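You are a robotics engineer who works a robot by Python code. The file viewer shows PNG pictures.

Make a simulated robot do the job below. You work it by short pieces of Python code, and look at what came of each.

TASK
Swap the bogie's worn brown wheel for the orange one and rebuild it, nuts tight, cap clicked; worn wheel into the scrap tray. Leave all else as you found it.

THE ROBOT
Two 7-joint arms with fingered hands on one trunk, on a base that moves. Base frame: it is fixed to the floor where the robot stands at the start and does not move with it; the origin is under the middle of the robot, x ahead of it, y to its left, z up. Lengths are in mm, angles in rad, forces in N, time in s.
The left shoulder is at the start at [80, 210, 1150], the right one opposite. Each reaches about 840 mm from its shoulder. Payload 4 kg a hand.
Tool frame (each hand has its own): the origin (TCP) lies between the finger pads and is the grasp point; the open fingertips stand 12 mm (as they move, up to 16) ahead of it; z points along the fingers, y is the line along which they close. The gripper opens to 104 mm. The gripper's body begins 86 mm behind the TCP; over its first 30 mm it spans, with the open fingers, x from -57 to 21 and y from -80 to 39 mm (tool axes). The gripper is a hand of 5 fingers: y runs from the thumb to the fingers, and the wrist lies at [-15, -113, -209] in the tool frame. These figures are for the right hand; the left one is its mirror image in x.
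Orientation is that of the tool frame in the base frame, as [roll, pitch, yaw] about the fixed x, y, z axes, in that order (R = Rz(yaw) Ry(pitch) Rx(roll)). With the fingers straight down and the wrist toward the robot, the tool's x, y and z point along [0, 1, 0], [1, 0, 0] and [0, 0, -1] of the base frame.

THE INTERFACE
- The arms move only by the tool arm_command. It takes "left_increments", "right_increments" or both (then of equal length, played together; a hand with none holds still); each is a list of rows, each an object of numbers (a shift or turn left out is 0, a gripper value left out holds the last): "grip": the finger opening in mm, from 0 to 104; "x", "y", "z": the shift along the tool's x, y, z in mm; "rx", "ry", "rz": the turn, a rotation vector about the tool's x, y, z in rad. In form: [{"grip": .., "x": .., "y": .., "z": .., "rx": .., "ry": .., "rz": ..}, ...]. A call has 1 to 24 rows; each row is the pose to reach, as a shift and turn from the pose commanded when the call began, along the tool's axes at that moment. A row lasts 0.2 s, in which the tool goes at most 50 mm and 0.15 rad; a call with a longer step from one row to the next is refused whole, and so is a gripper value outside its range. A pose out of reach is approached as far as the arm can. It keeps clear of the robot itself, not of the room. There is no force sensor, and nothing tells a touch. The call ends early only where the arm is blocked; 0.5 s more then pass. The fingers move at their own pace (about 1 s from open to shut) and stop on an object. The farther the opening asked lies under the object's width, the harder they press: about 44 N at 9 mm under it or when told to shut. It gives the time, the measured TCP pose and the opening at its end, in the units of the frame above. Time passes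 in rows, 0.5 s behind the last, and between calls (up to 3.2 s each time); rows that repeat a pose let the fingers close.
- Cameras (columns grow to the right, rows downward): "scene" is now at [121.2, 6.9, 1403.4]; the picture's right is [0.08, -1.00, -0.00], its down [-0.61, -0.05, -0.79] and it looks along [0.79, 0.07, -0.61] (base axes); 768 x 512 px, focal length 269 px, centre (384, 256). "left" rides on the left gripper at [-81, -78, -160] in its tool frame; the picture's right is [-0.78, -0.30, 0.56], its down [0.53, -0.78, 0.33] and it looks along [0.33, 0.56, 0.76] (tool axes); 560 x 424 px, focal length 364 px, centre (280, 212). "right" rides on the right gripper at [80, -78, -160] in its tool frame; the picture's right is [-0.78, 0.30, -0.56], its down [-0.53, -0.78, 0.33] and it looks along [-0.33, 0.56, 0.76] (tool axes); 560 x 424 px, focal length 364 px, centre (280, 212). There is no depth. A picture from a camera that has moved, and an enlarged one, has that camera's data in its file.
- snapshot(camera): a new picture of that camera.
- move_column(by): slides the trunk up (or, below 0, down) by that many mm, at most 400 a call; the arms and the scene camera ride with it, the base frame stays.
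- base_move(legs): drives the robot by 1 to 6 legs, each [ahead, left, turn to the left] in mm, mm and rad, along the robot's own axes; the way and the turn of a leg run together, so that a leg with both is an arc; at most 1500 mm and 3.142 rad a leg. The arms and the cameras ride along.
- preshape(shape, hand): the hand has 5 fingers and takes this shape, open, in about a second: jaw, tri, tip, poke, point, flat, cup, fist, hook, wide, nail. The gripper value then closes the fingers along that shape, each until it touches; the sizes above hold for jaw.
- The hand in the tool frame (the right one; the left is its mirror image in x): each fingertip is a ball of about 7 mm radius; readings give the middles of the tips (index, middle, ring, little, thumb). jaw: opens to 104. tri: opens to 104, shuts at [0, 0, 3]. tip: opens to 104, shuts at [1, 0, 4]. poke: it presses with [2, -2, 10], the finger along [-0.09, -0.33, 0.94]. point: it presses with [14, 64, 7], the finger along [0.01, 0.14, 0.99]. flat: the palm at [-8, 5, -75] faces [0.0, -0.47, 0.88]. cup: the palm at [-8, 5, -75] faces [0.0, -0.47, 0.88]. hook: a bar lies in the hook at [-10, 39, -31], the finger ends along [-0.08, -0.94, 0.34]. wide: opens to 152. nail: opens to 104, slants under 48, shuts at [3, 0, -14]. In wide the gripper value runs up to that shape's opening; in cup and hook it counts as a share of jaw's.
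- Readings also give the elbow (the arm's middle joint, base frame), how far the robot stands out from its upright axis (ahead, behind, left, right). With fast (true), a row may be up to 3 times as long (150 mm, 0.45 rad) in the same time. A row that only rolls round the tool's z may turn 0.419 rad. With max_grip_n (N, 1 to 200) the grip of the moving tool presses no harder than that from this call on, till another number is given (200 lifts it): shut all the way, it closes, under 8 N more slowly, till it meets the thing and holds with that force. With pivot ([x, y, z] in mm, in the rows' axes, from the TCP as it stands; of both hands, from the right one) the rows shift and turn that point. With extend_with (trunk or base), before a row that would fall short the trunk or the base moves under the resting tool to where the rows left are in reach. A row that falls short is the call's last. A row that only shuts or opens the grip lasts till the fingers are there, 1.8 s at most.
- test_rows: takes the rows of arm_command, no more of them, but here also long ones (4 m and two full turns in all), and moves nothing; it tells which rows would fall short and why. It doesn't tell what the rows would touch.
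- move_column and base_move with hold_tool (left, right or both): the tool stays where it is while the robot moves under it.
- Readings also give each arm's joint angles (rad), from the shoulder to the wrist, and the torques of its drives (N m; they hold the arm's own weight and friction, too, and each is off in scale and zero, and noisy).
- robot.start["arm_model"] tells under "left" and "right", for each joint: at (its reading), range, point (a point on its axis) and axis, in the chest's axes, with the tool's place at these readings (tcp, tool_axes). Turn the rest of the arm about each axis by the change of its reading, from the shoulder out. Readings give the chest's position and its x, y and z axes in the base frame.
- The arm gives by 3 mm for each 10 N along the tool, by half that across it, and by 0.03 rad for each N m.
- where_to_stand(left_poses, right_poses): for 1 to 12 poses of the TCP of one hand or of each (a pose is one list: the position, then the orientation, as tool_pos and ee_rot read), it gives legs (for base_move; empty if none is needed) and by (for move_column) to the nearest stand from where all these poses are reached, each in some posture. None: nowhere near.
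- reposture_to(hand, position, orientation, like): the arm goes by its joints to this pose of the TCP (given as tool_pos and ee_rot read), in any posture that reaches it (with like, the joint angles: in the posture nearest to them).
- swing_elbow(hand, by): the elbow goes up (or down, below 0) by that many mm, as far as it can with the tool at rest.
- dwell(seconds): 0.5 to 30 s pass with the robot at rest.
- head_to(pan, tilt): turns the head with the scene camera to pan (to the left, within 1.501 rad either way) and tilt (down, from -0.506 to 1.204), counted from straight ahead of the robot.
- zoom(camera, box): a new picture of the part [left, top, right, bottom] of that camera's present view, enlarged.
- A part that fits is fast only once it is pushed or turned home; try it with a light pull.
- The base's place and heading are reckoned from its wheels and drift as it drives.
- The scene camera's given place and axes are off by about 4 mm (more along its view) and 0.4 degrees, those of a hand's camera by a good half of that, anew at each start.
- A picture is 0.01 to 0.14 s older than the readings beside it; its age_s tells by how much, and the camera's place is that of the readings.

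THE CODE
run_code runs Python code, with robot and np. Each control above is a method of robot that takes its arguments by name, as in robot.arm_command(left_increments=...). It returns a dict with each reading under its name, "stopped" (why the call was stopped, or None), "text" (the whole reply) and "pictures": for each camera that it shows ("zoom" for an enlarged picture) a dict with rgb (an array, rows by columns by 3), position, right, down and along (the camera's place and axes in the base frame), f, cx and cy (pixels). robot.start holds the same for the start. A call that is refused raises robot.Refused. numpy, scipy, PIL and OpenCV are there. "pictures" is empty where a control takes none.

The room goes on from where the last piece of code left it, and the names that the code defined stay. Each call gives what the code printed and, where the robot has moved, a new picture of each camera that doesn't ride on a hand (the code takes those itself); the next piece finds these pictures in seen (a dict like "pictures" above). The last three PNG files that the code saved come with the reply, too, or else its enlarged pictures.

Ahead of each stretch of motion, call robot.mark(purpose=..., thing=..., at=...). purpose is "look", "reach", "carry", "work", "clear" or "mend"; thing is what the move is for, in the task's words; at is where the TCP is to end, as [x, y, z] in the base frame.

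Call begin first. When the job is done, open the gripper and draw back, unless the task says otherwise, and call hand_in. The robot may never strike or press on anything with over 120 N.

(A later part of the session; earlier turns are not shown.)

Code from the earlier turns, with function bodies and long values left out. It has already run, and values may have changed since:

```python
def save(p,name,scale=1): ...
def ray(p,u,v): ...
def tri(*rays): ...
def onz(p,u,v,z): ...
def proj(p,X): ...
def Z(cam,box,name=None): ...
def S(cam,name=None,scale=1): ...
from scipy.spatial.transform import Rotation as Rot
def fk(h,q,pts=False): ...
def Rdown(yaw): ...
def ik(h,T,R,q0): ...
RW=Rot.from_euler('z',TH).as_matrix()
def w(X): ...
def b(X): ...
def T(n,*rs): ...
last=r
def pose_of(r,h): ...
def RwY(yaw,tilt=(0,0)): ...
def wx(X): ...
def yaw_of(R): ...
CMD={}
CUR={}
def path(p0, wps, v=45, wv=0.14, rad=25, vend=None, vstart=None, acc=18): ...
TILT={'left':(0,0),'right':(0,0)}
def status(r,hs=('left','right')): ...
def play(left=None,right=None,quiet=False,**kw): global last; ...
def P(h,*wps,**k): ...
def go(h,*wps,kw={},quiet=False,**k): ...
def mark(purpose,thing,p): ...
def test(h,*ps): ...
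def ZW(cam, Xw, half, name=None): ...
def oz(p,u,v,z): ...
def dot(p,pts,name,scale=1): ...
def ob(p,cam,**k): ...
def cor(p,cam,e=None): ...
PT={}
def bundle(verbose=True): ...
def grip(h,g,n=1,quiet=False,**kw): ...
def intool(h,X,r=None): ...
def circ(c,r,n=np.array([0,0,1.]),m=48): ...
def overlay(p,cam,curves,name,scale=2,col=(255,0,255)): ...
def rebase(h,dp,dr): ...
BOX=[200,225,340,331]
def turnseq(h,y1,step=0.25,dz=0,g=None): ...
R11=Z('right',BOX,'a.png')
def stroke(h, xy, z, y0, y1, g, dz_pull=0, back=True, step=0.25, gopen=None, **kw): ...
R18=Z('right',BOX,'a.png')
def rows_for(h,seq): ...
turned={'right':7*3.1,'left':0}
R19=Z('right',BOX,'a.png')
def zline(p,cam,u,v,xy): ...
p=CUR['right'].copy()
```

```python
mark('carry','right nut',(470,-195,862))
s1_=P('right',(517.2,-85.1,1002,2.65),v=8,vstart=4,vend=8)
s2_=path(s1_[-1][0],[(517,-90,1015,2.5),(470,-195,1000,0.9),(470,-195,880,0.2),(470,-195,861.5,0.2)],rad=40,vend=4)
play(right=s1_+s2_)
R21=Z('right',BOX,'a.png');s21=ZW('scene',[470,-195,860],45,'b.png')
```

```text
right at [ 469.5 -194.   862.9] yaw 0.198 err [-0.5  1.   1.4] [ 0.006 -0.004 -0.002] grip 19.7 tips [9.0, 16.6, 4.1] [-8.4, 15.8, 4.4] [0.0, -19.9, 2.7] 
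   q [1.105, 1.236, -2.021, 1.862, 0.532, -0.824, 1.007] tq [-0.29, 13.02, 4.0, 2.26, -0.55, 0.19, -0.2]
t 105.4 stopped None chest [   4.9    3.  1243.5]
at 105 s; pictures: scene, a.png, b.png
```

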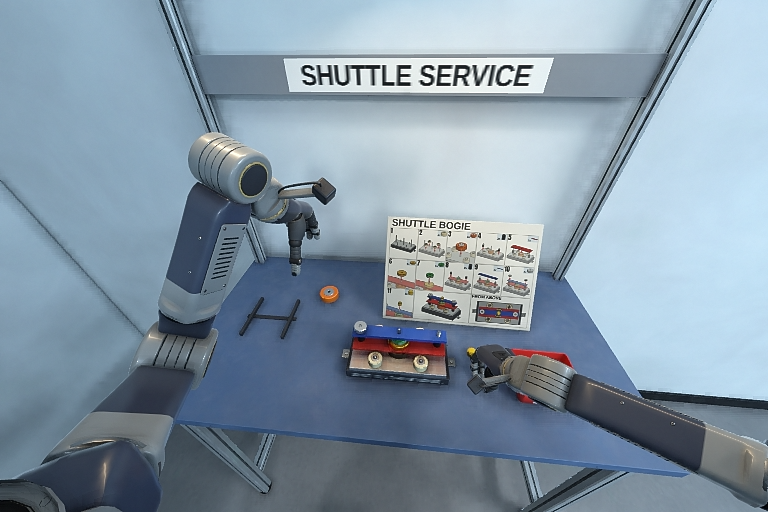

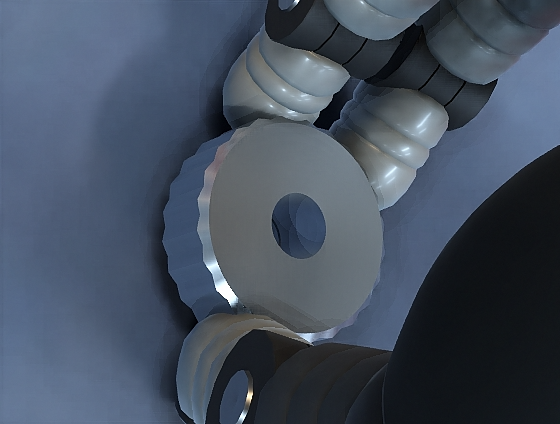

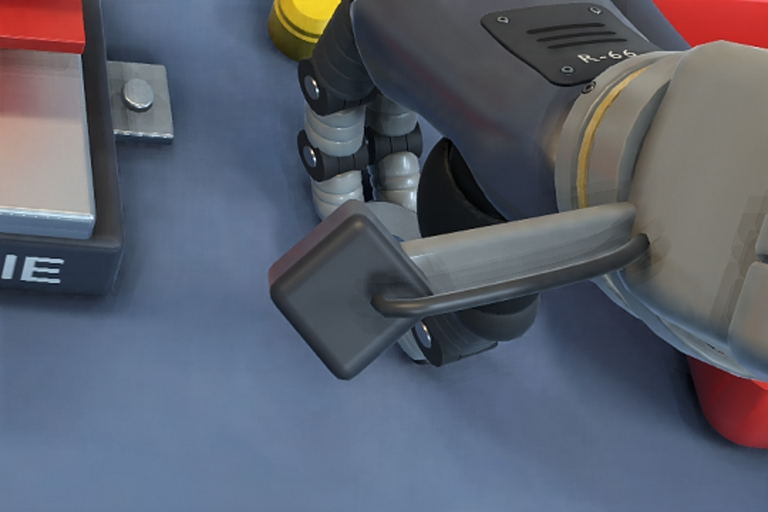

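```python
mark('clear','right nut',(490,-205,1010))
grip('right',42,quiet=True)
R22=Z('right',BOX,'a.png');r22=last
test('left',(516,100.5,1030,-1.3),(516,100.5,995,-2.65),(516,100.5,972,-2.65),(516,100.5,972,-1),(516,100.5,972,0),(516,100.5,976,1.15))
mark('reach','left nut',(516.2,100.5,995))
r=robot.preshape(shape='tri',hand='left')
play(right=P('right',(470,-195,930,0.2),(490,-215,1010,0.9),rad=40),left=P('left',(516.2,100.5,1030,-2.45,44),(516.2,100.5,995,-2.65),rad=30))
BOXL=[220,225,360,331]
L22=ZW('left',[516.2,100.5,975],70,'b.png');s22=ZW('scene',[516,7,960],64,'c.png')
```

```text
every row is in reach
left fingertips at the last pose, as now bent (base frame): [[955.0, 150.0, 972.0], [938.0, 155.0, 971.0], [922.0, 161.0, 975.0], [907.0, 162.0, 994.0], [919.0, 39.0, 974.0]]
left at [516.  101.6 994.4] yaw -2.647 err [-0.2  1.1 -0.6] [-0.002 -0.     0.003] grip 44.3 tips [-9.1, 28.6, 3.8] [8.6, 28.9, 4.8] [-0.1, -29.9, 2.9] 
   q [0.225, 1.358, -1.211, 0.757, 1.737, -1.984, -2.026] tq [1.13, 16.2, 5.04, 3.04, 0.89, -0.26, -0.1]
right at [ 491.4 -213.7 1010.9] yaw 0.900 err [1.4 1.3 0.9] [ 0.002 -0.007  0.   ] grip 41.8 tips [9.1, 27.9, 4.1] [-8.7, 29.3, 3.9] [0.3, -27.7, 2.2] 
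   q [1.148, 1.625, -1.703, 1.721, 1.871, -0.824, -0.456] tq [0.06, 14.52, 5.63, 0.13, 0.33, 0.52, -0.05]
t 114.1 stopped None chest [   5.5    1.3 1243. ]
at 114 s; pictures: scene, a.png, b.png, c.png
```

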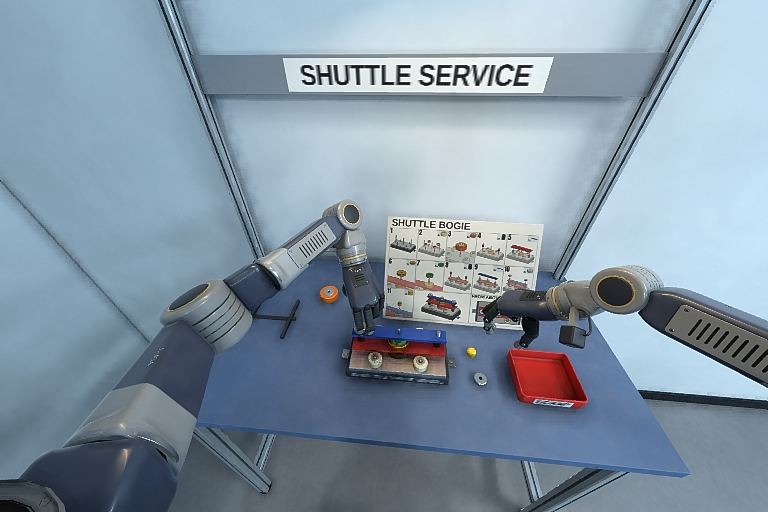

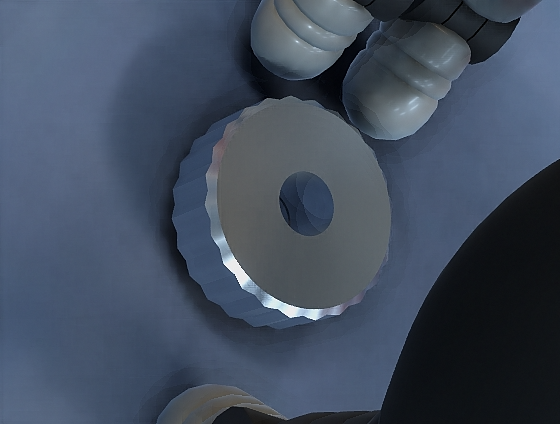

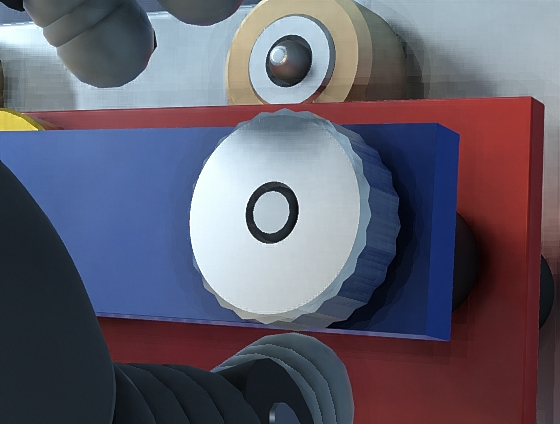

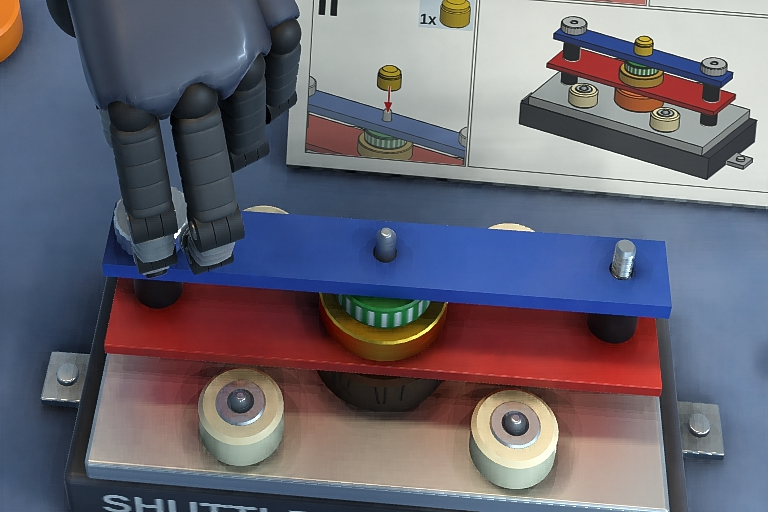

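```python
ob(L22,'left',Lnut=(272,212),blueFL=(437,123),blueBL=(427,335),redFL=(531,96))
ob(s22,'scene',Rnut=(626,245),Cpost=(386,231),blueFL=(104,266),blueFR=(670,306))
bundle()
X=oz(cor(L22,'left'),272,212,PT['Lnut'][2]);print(X,intool('left',X))
R23=ZW('right',[516,-84,965],35,'a.png');S('right','b.png',2)
```

```text
res scene blueFL [-0.6  0.2]
  res left blueFL [ 0.7 -0.2]
  res right Rnut [ 0.1 -1.6]
  res right blueFR [-0.2  0.7]
  res right orange [ 0.2 -0.9]
  res right redFR [-0.  -0.5]
  res scene Rnut [0.3 0.6]
  res scene blueFL [-0.3 -0.7]
scene [-0.   0.3  1. ] [-0.0018 -0.0033  0.0016] [1.4 1.6 1.2]
left [ 1.4 -0.5  0.1] [-0.0013  0.0014  0.0013] [0.8 0.6 1.1]
right [-0.3 -2.1 -4.7] [-0.0017 -0.003  -0.0018] [0.5 0.5 0.7]
Cpost [515.9   8.9 973.5] [1.  0.3 1.7]
Lbolt [515.3 145.5 859. ] [0.5 0.4 1.5]
Lnut [516.1 101.  975.1] [0.3 0.3 1. ]
LtabBL [527.2 155.  854.7] [0.5 0.5 2. ]
LtabFL [503.9 154.7 855.9] [0.5 0.5 1.6]
Rbolt [ 514.8 -128.8  857.5] [0.6 0.3 1.4]
Rnut [516.  -83.6 974.4] [0.2 0.2 0.8]
RtabBR [ 525.9 -138.4  855.1] [1.6 0.4 2.9]
RtabFR [ 503.5 -137.9  854.4] [0.6 0.3 1.4]
blueBR [ 530.4 -101.5  960.6] [0.2 0.2 0.8]
blueFL [501.  118.9 960.8] [0.3 0.3 1. ]
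blueFR [ 500.6 -101.2  960.3] [0.2 0.2 0.8]
cap [515.6   9.  979.8] [0.6 0.3 1.1]
capT [ 537.4 -178.3  880.6] [5.6 1.9 8.4]
orange [713.4 239.1 876.4] [3.1 2.1 4.1]
redBL [543.7 118.5 923.8] [1.2 0.4 5.5]
redBR [ 543.5 -101.5  923.7] [0.3 3.9 7.1]
redFL [488.3 118.8 924.7] [0.3 0.3 1.1]
redFR [ 488.1 -101.2  923.6] [0.3 0.3 0.9]
cost 78.28581703169198
[515.97 101.14 975.13] [ 0.34  0.22 19.27]
at 114 s; pictures: a.png, b.png
```

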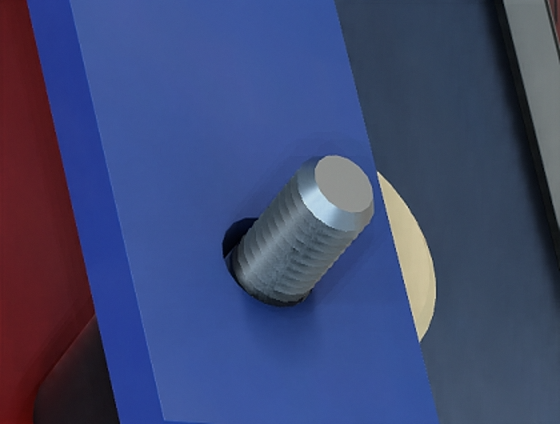

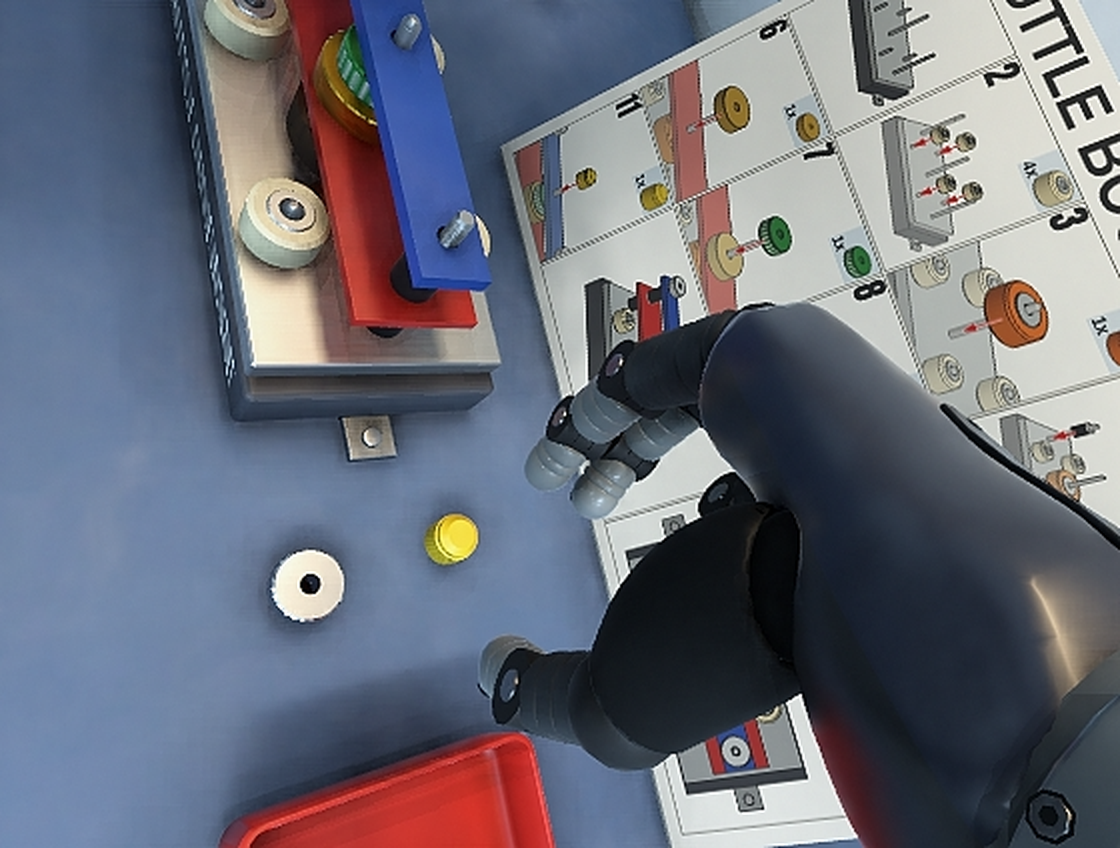

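```python
ob(R23,'right',Rnut=(343,183))
mark('reach','left nut',(516.2,100.1,973))
go('left',(516.2,100.1,973,-2.65),v=15,quiet=True)
grip('left',21.5,max_grip_n=32)
La=Z('left',BOXL,'a.png')
mark('work','left nut',CUR['left'])
play(left=turnseq('left',1.15,0.28));turned['left']+=3.8
L24=Z('left',BOXL,'b.png')
```

```text
left at [513.2 102.7 972.5] yaw -2.652 err [-3.   2.6 -0.5] [-0.002  0.003 -0.002] grip 23.1 tips [-7.9, 14.5, 2.7] [8.2, 22.8, 4.6] [0.2, -18.9, 1.7] 
   q [0.216, 1.321, -1.22, 0.735, 1.707, -1.96, -2.063] tq [-0.53, 16.59, 4.75, 4.23, 1.32, 0.34, -0.11]
t 116.3 stopped None chest [   5.2    3.6 1243.8]
left at [512.9 101.7 973.1] yaw 1.151 err [-3.3  1.6  0.1] [0.004 0.003 0.001] grip 19.8 tips [-9.3, 20.2, 3.1] [9.1, 14.2, 3.7] [4.0, -19.7, 3.0] 
   q [0.206, 1.351, -1.529, 1.421, 0.855, -2.021, 2.243] tq [0.17, 14.73, 6.3, 1.68, -0.97, 0.92, 0.28]
t 120.1 stopped None chest [   4.3    2.9 1242.1]
at 120 s; pictures: scene, a.png, b.png
```

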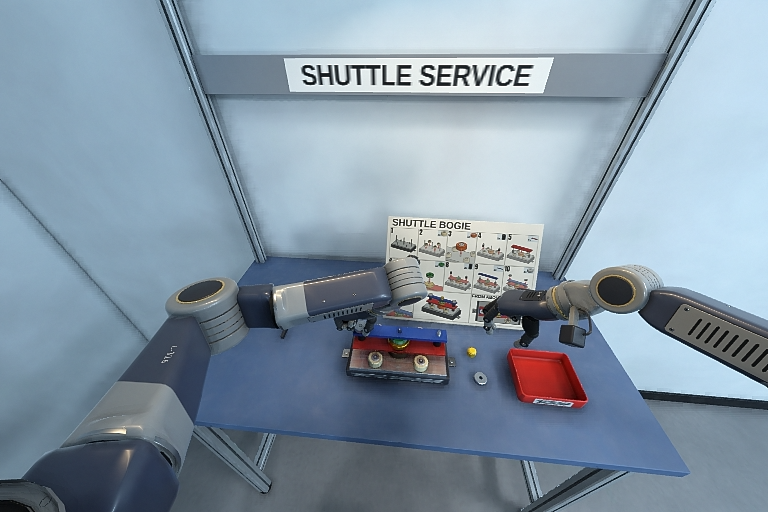

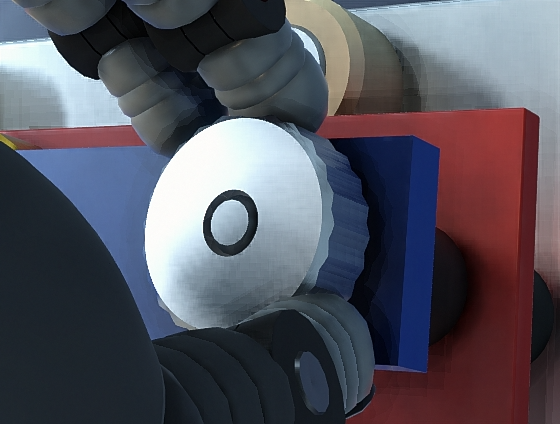

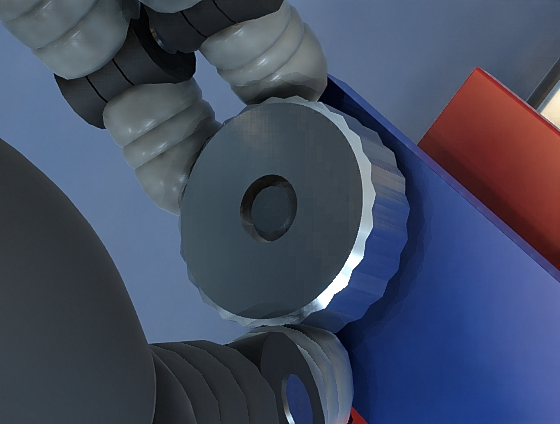

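```python
def swing(h,xy,z,y0,gopen=44,up=4,quiet=False):
    p=CUR[h].copy();seq=[(p.copy(),gopen)]
    p[:3]=[xy[0],xy[1],z+up];seq.append((p.copy(),None))
    d=y0-p[3];n=int(np.ceil(abs(d)/0.4))+1;wts=np.r_[.5,np.ones(n-2),.5];u=np.cumsum(wts)/wts.sum()
    seq+=[(p+np.array([0,0,0,d*k]),None) for k in u]
    seq+=[(np.array([xy[0],xy[1],z,y0]),None)]
    return play(**{h:seq},quiet=quiet)
def gturn(h,g,y1,dz=0,step=0.3,fix=None,**kw):
    p=CUR[h].copy();seq=[]
    if fix is not None: p[:len(fix)]+=fix;seq.append((p.copy(),None))
    seq.append((p.copy(),g))
    if dz: p[2]+=dz;seq.append((p.copy(),None))
    old=CUR[h];CUR[h]=p;t=turnseq(h,y1,step);CUR[h]=old
    turned[h]+=y1-p[3]
    return play(**{h:seq+t},**kw)
def meas(h): return wx(last[h+'_tool_pos'])
xy=np.array([516.8,99.6])
for k in range(2):
    swing('left',xy,973.5+.6*k,-2.55)
    e=np.array([516.05,101.1])-meas('left')[:2]
    fix=e if np.linalg.norm(e)>1 else None
    if fix is not None: xy=xy+e*.7
    gturn('left',23,1.05,dz=1.5,fix=None if fix is None else e*.7,max_grip_n=22)
L25=Z('left',BOXL,'b.png')
```

```text
left at [516.2  98.6 973.8] yaw -2.551 err [-0.6 -1.   0.3] [-0.003  0.003 -0.001] grip 44.3 tips [-8.8, 29.0, 4.4] [8.7, 28.7, 4.0] [-0.1, -29.3, 2.8] 
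   q [0.276, 1.44, -1.557, 0.771, 2.049, -1.782, -2.016] tq [0.6, 16.23, 4.89, 1.74, 0.75, -0.28, -0.09]
t 124.2 stopped None chest [   6.9    1.9 1244.9]
left at [513.6 101.9 973.8] yaw 1.051 err [-3.1  0.5 -1.2] [-0.003  0.     0.001] grip 23.0 tips [-8.6, 19.5, 3.9] [8.2, 18.0, 4.6] [1.4, -21.6, 3.0] 
   q [0.232, 1.494, -1.705, 1.478, 1.019, -1.859, 2.271] tq [1.53, 15.08, 5.71, 1.57, -0.85, -0.41, -0.04]
t 129.1 stopped None chest [   6.5    1.7 1245.4]
left at [515.2 101.9 973.6] yaw -2.553 err [-1.4  0.6 -0.5] [-0.006  0.005 -0.003] grip 43.8 tips [-9.2, 29.8, 4.4] [9.7, 28.3, 3.9] [-0.3, -29.5, 3.6] 
   q [0.283, 1.463, -1.6, 0.78, 2.096, -1.77, -2.023] tq [0.81, 16.5, 4.37, 1.75, 0.77, -0.18, -0.05]
t 132.9 stopped None chest [   6.1    2.3 1243.7]
left at [516.  101.4 975.7] yaw 1.052 err [-1.3  0.6  0.1] [-0.    -0.002  0.002] grip 23.6 tips [-9.0, 17.4, 3.8] [8.7, 18.2, 3.1] [-0.7, -20.8, 3.9] 
   q [0.209, 1.618, -1.819, 1.475, 1.166, -1.768, 2.316] tq [1.94, 14.08, 4.4, 0.54, -0.57, -0.9, -0.17]
t 137.6 stopped None chest [   5.     1.7 1241. ]
at 138 s; pictures: scene, b.png
```

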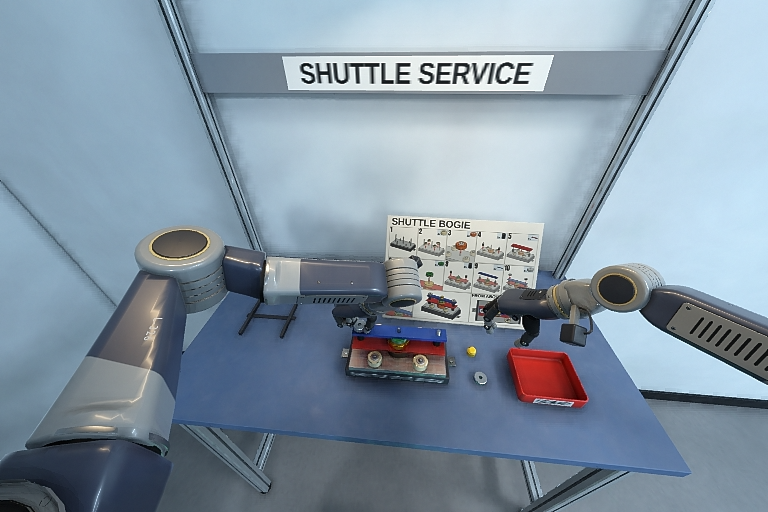

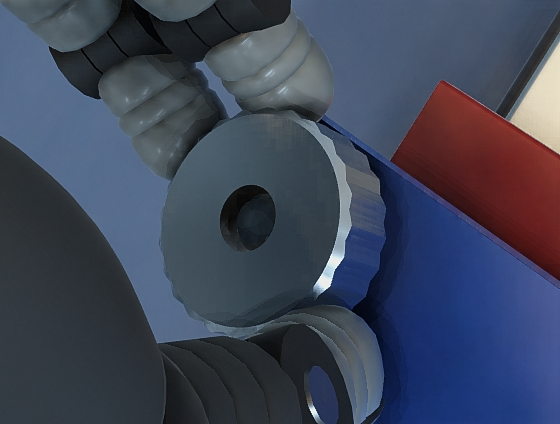

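```python
xy=np.array([517.4,100.6])
for k in range(3):
    swing('left',xy,975+.6*k,-2.55,quiet=True)
    gturn('left',23,1.05,dz=1.5,max_grip_n=22,quiet=k<2)
L26=Z('left',BOXL,'b.png');Z('left',[270,260,305,295],'a.png');print(turned)
```

```text
left at [516.  100.3 978.1] yaw 1.056 err [-1.4 -0.3  0.4] [-0.004 -0.004  0.006] grip 23.4 tips [-8.5, 18.5, 3.9] [9.0, 17.8, 3.9] [0.1, -20.0, 2.5] 
   q [0.197, 1.644, -1.868, 1.475, 1.203, -1.728, 2.34] tq [1.03, 13.97, 4.34, 0.46, -0.2, -0.39, -0.18]
t 164.4 stopped None chest [   4.9    1.4 1246.5]
{'right': 29.3, 'left': np.float64(21.799999999999997)}
at 164 s; pictures: scene, b.png, a.png
```

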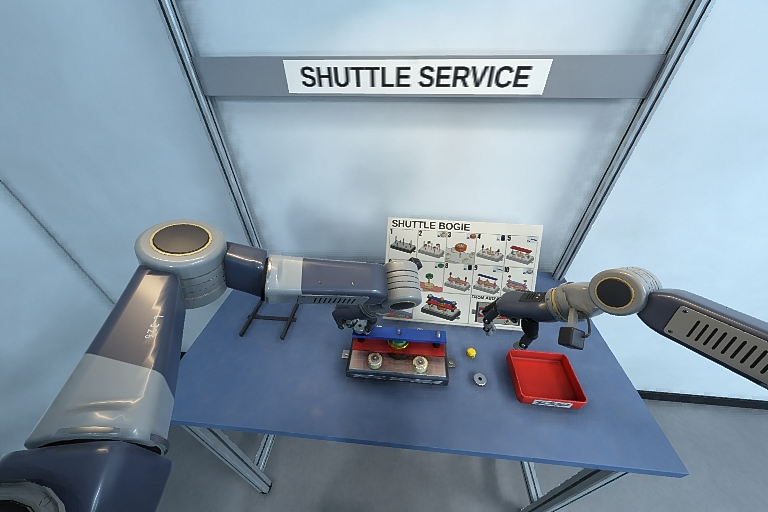

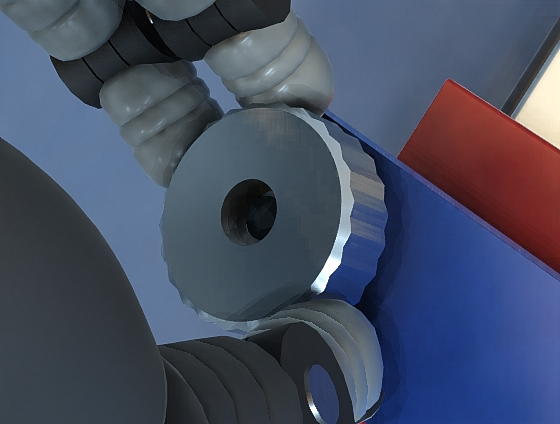

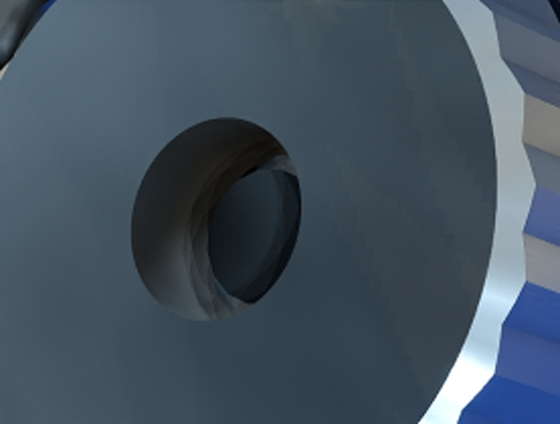

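```python
swing('left',xy,976.2,-2.55,quiet=True)
gturn('left',21.5,1.05,dz=1.5,max_grip_n=26,quiet=True)
p=CUR['left'].copy();p[2]+=5
go('left',p,v=3)
L27=Z('left',BOXL,'b.png')
```

```text
left at [516.4 101.4 980.5] yaw 1.050 err [-1.   0.8 -2.2] [-0.     0.003  0.   ] grip 23.1 tips [-8.7, 18.4, 4.5] [8.1, 17.3, 2.9] [0.3, -19.9, 3.1] 
   q [0.206, 1.628, -1.833, 1.475, 1.183, -1.758, 2.318] tq [0.96, 16.78, 6.44, 0.04, -1.25, -0.93, 0.03]
t 174.4 stopped None chest [   6.9    1.7 1246. ]
at 174 s; pictures: scene, b.png
```

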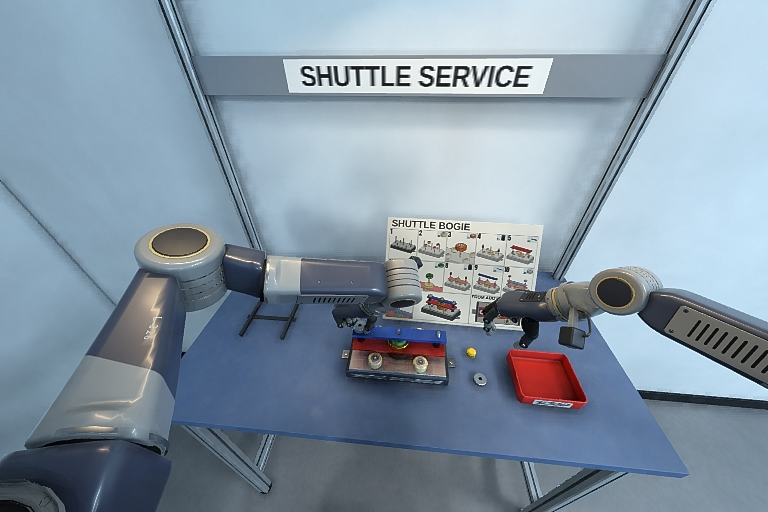

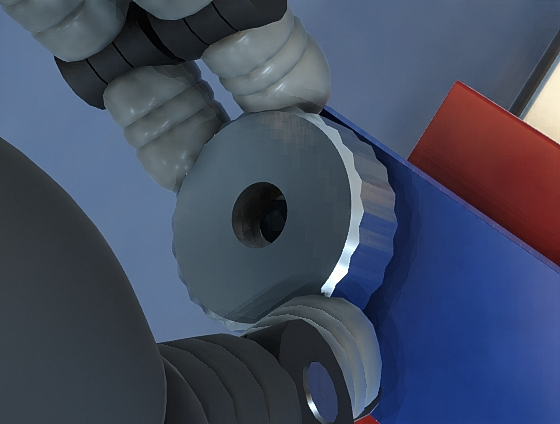

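```python
swing('left',xy,976.5,-2.55,quiet=True)
gturn('left',21.5,1.05,dz=2,max_grip_n=26)
L28=Z('left',BOXL,'b.png');Z('left',[270,260,305,295],'a.png')
```

```text
left at [517.1 100.8 977.5] yaw 1.056 err [-0.3  0.2 -1. ] [0.002 0.001 0.006] grip 23.4 tips [-8.0, 17.3, 4.0] [9.1, 17.8, 3.3] [-1.3, -18.9, 2.4] 
   q [0.197, 1.646, -1.862, 1.47, 1.204, -1.733, 2.334] tq [2.55, 14.46, 3.83, 1.14, -0.13, -1.46, -0.22]
t 183.4 stopped None chest [ 6.0000e+00 -8.0000e-01  1.2465e+03]
at 183 s; pictures: scene, b.png, a.png
```

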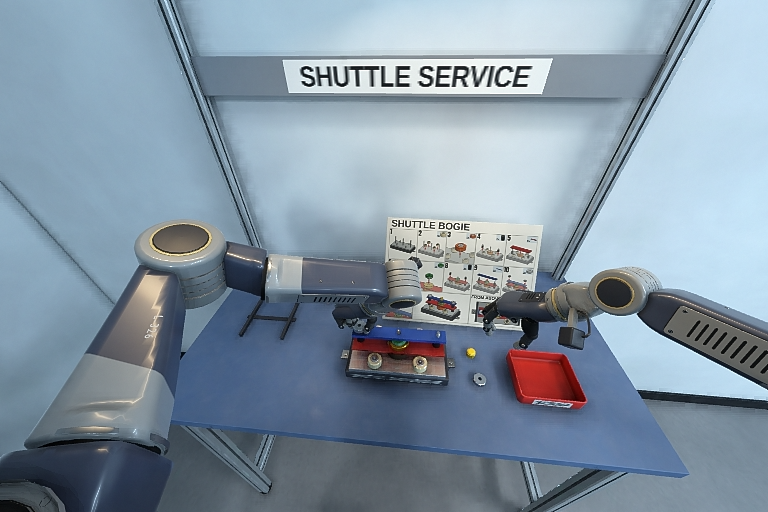

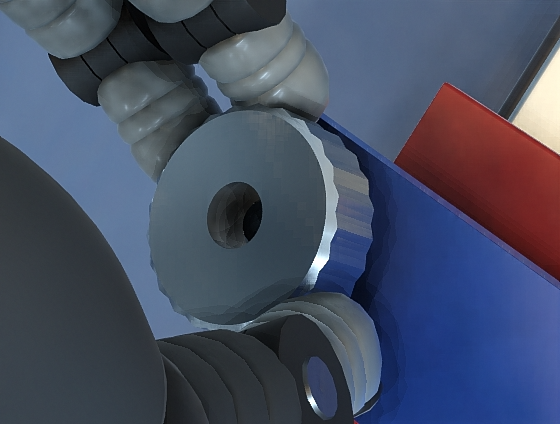

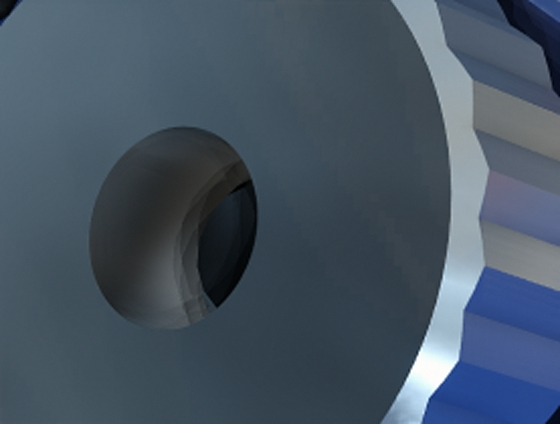

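```python
mark('carry','left nut',(470,215,862))
p=CUR['left'].copy();p[2]+=6
go('left',p,v=3)
L29=Z('left',BOXL,'b.png')
```

```text
left at [517.3 100.8 983.3] yaw 1.056 err [-0.1  0.2 -1.2] [0.001 0.003 0.006] grip 22.7 tips [-9.3, 17.3, 3.9] [9.1, 17.8, 3.3] [0.0, -18.9, 3.1] 
   q [0.197, 1.653, -1.854, 1.47, 1.211, -1.742, 2.325] tq [2.1, 15.35, 4.59, 0.67, -0.28, -1.28, -0.17]
t 184.5 stopped None chest [ 5.9000e+00 -2.0000e-01  1.2465e+03]
at 184 s; pictures: scene, b.png
```

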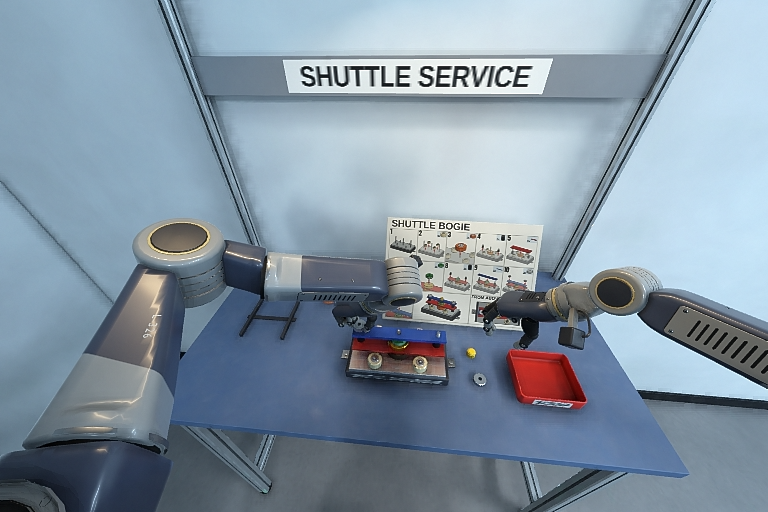

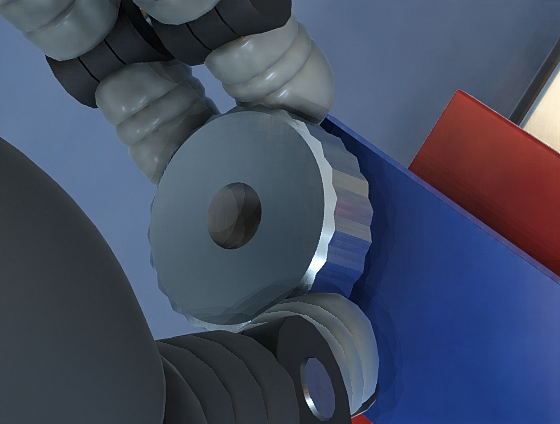

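```python
s1_=P('left',(517.4,100.6,1003,1.05),v=8,vstart=4,vend=8)
s2_=path(s1_[-1][0],[(517,105,1015,0.95),(470,215,1000,0.1),(470,215,880,-0.2),(470,215,862.5,-0.2)],rad=40,vend=4)
play(left=s1_+s2_)
L30=Z('left',BOXL,'a.png')
```

```text
left at [468.5 215.3 861.7] yaw -0.198 err [-1.5  0.3 -0.8] [-0.006  0.001  0.002] grip 23.3 tips [-8.2, 17.7, 3.4] [9.2, 19.7, 3.8] [0.0, -18.9, 3.1] 
   q [1.033, 1.445, -2.175, 1.855, 0.52, -0.667, 1.25] tq [0.7, 11.12, 5.05, 2.54, -0.27, 0.37, 0.0]
t 188.2 stopped None chest [   4.7    1.6 1244.6]
at 188 s; pictures: scene, a.png
```

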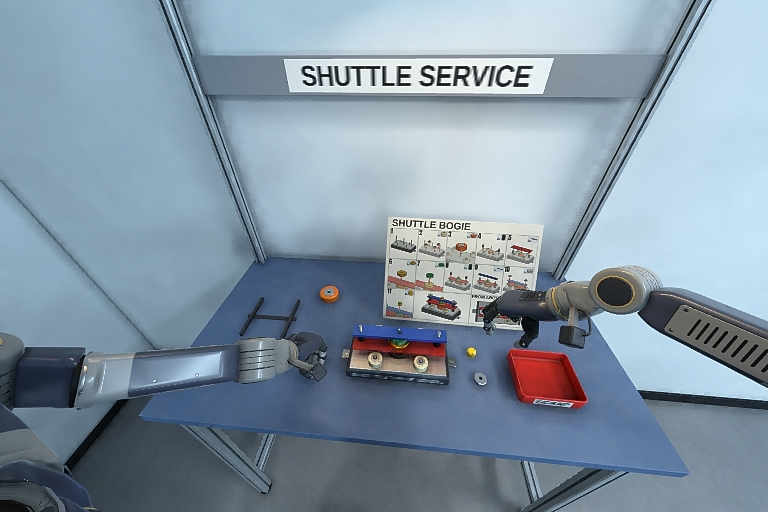

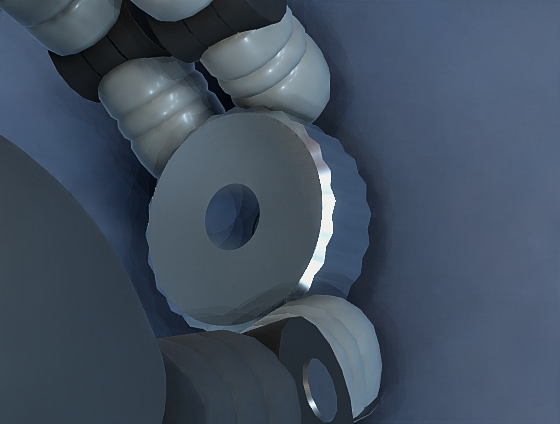

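```python
mark('clear','left nut',(470,215,920))
grip('left',48,quiet=True)
L31=Z('left',BOXL,'a.png');l31=last
mark('reach','blue plate',(516.8,8.7,992))
go('left',(470,215,1015,-0.2),(516.8,8.7,1020,0),(516.8,8.7,992,0),rad=45)
L32=S('left','b.png',2);L32a=ZW('left',[516,8.7,950],65,'c.png')
```

```text
left at [515.1   9.  991.6] yaw 0.000 err [-1.7  0.3 -0.4] [-0.001 -0.004  0.   ] grip 48.2 tips [-8.7, 30.4, 3.9] [8.6, 31.3, 3.7] [-0.1, -32.1, 3.1] 
   q [0.309, 1.293, -1.477, 1.682, 0.672, -1.529, 1.318] tq [1.1, 12.38, 5.88, 2.48, -0.77, 0.46, -0.15]
t 193.7 stopped None chest [5.6000e+00 1.2000e+00 1.2444e+03]
at 194 s; pictures: scene, a.png, b.png, c.png
```

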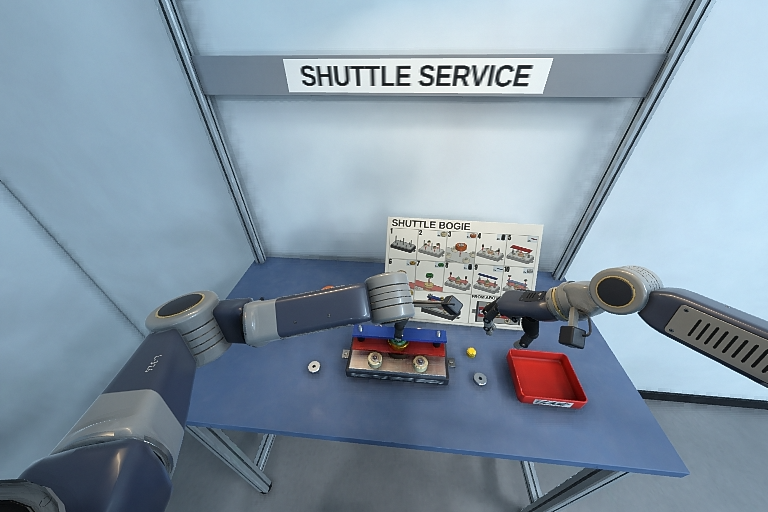

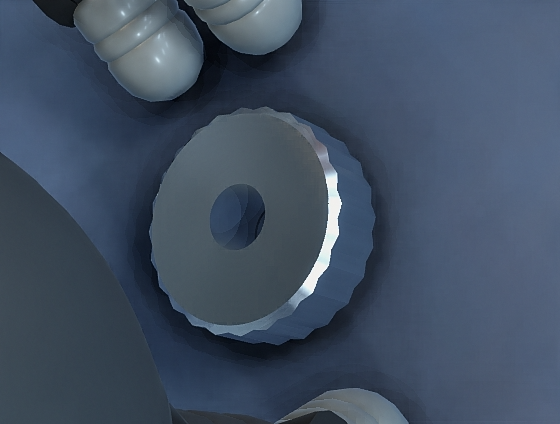

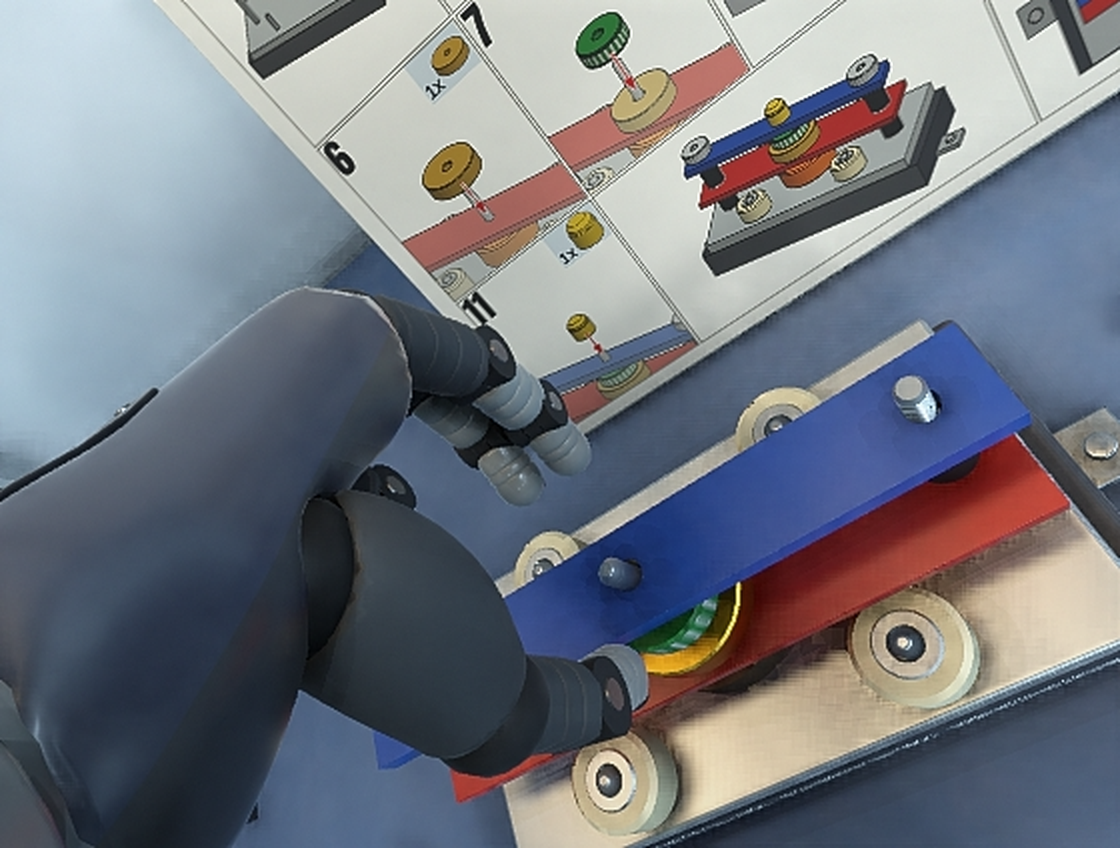

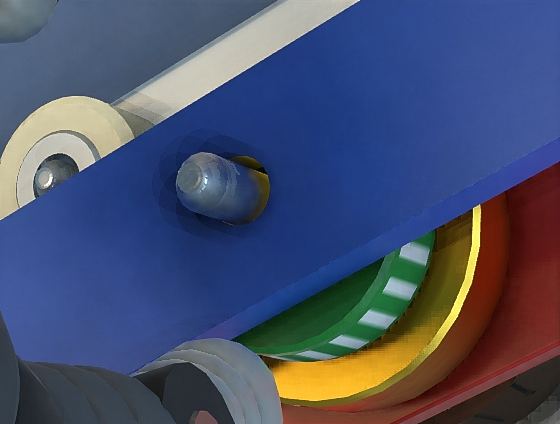

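```python
L32b=Z('left',[430,150,560,270],'c.png')
ob(L32a,'left',Cpost=(191,177))
C=np.array([516.0,8.7])
cv=[circ([*C,948],18.5),circ([*C,936],18.5),circ([*C,936],26),circ([*C,924],26),circ([*C,960.5],5)]
overlay(L32a,'left',cv,'a.png');overlay(s22,'scene',cv,'b.png')
```

```text
at 194 s; pictures: c.png, a.png, b.png
```

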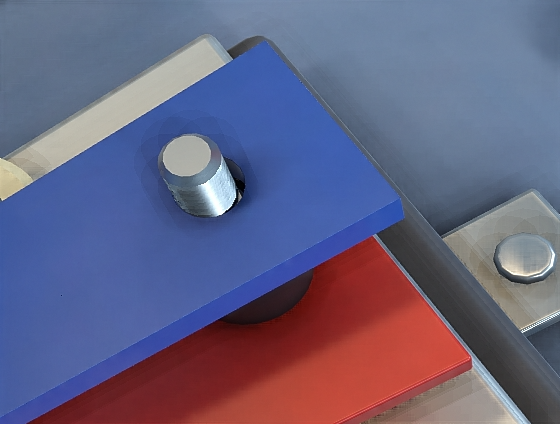

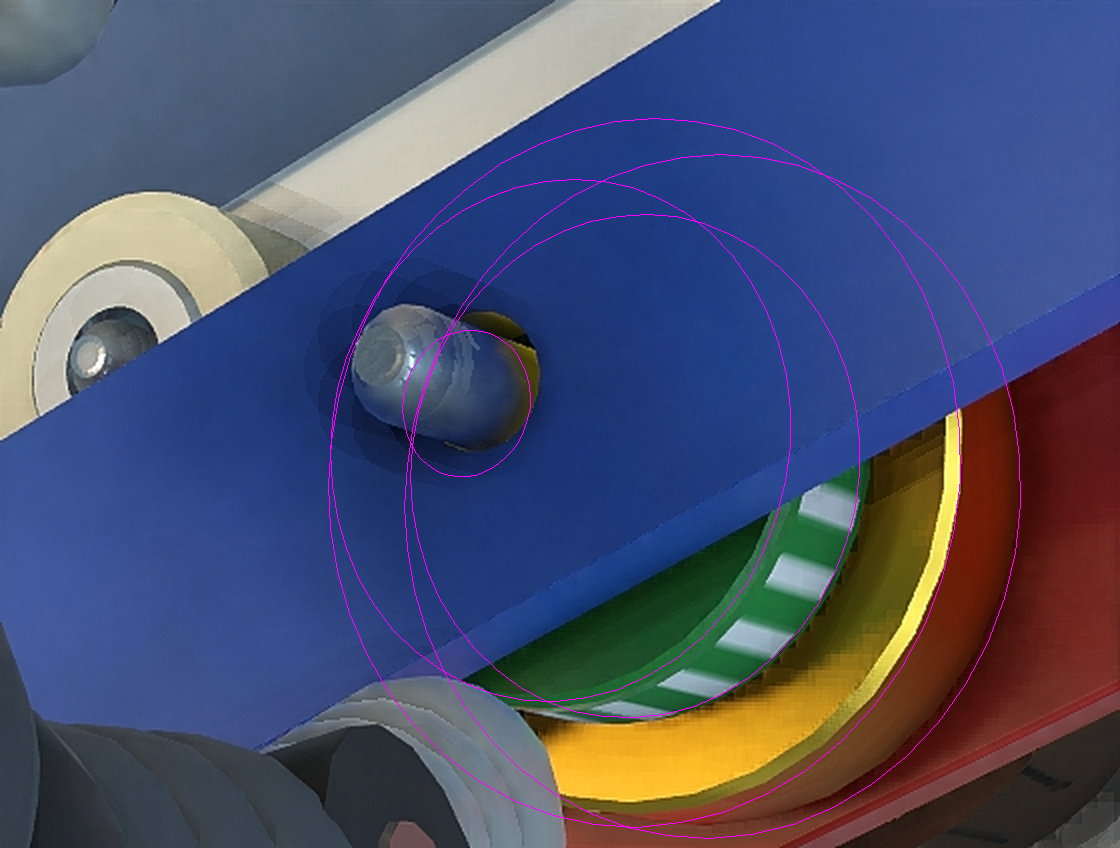

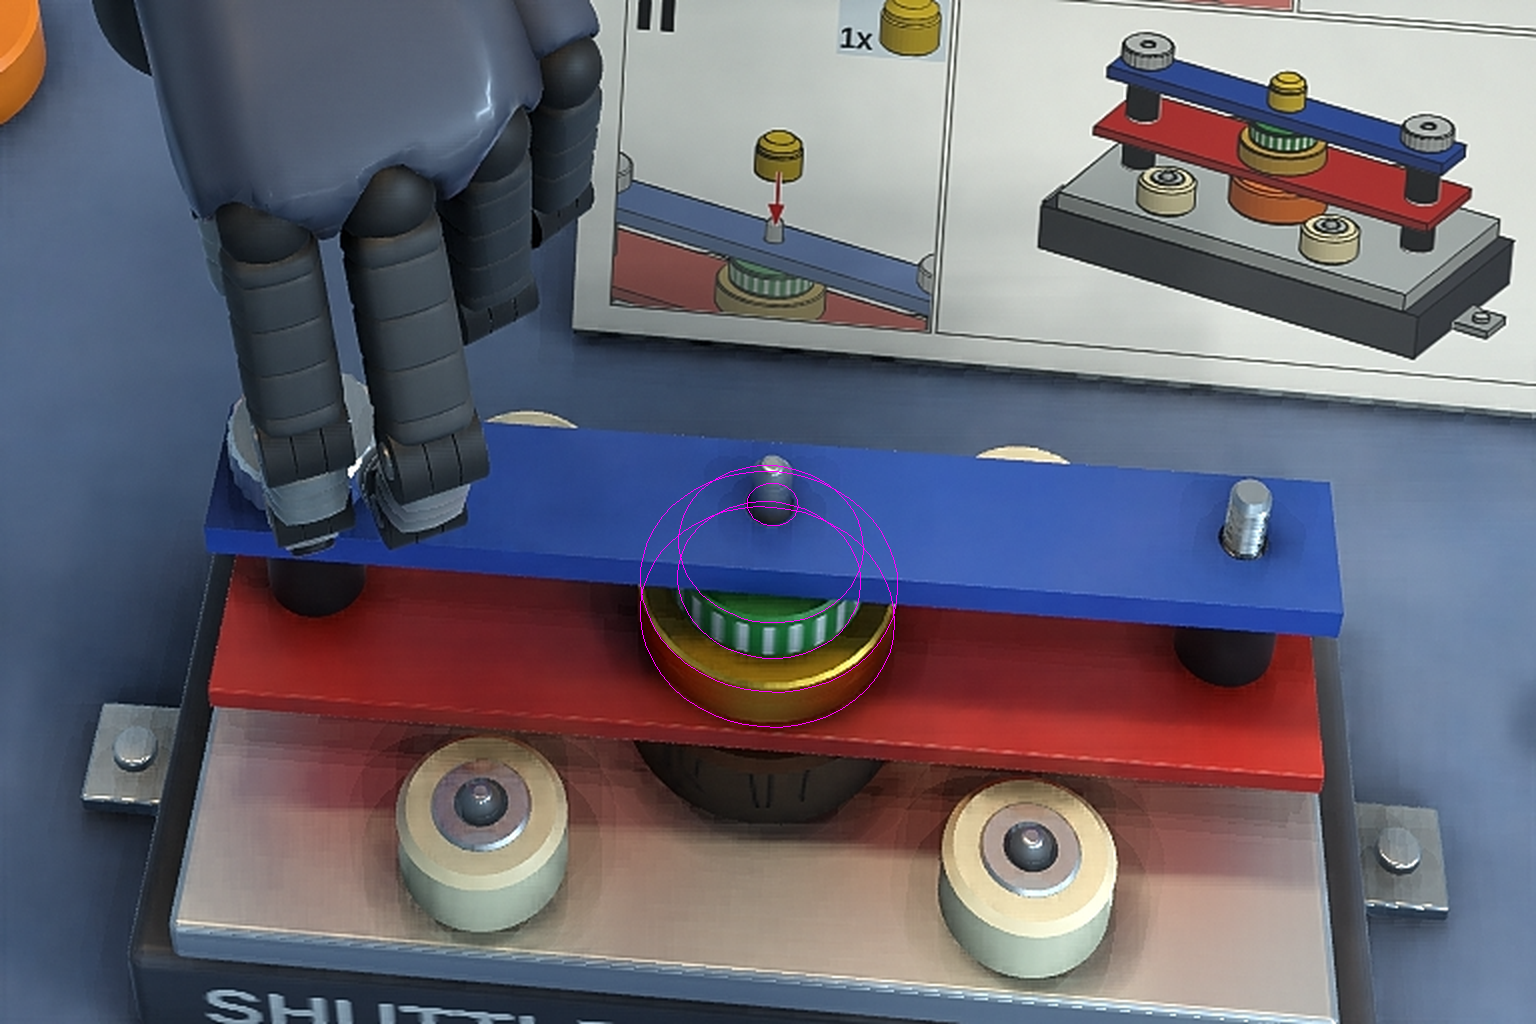

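```python
ob(L32b,'left',Rnut=(187,156),Rbolt=(524,257))
mark('reach','blue plate',(517.6,8.5,960.8))
go('left',(517.6,8.5,960.8,0),v=18)
grip('left',24,max_grip_n=30)
L33=S('left','a.png',2);l33=last
mark('carry','blue plate',(517.6,8.5,992))
go('left',(517.6,8.5,992,0),v=8,vstart=3)
L34=S('left','b.png',2);s34=ZW('scene',[516,7,960],64,'c.png')
```

```text
left at [517.8   7.6 959.3] yaw 0.000 err [ 0.2 -0.9 -1.5] [-0.001 -0.003  0.   ] grip 48.2 tips [-8.7, 30.4, 3.9] [8.6, 31.3, 3.7] [-0.1, -32.1, 3.1] 
   q [0.316, 1.244, -1.541, 1.656, 0.616, -1.466, 1.342] tq [0.81, 12.57, 5.94, 2.64, -0.72, 0.27, -0.04]
t 194.6 stopped None chest [   4.3    1.6 1243.7]
left at [516.8   9.6 960.4] yaw 0.000 err [-0.8  1.1 -0.4] [-0.001 -0.004  0.   ] grip 29.1 tips [-9.4, 18.8, 3.4] [8.4, 21.2, 3.1] [0.4, -21.9, 3.4] 
   q [0.314, 1.246, -1.541, 1.656, 0.618, -1.468, 1.342] tq [0.97, 12.9, 5.74, 2.94, -0.4, 0.29, -0.06]
t 195.9 stopped None chest [   4.     1.6 1243.8]
left at [517.    7.9 991.5] yaw 0.000 err [-0.6 -0.6 -0.5] [-0.001 -0.004  0.   ] grip 24.9 tips [-8.3, 18.9, 4.3] [9.0, 19.1, 3.2] [-0.5, -21.1, 3.3] 
   q [0.305, 1.293, -1.473, 1.679, 0.67, -1.531, 1.314] tq [1.11, 13.07, 5.88, 2.42, -0.79, 0.54, -0.03]
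t 197.2 stopped None chest [   4.5    1.6 1243.7]
at 197 s; pictures: scene, a.png, b.png, c.png
```

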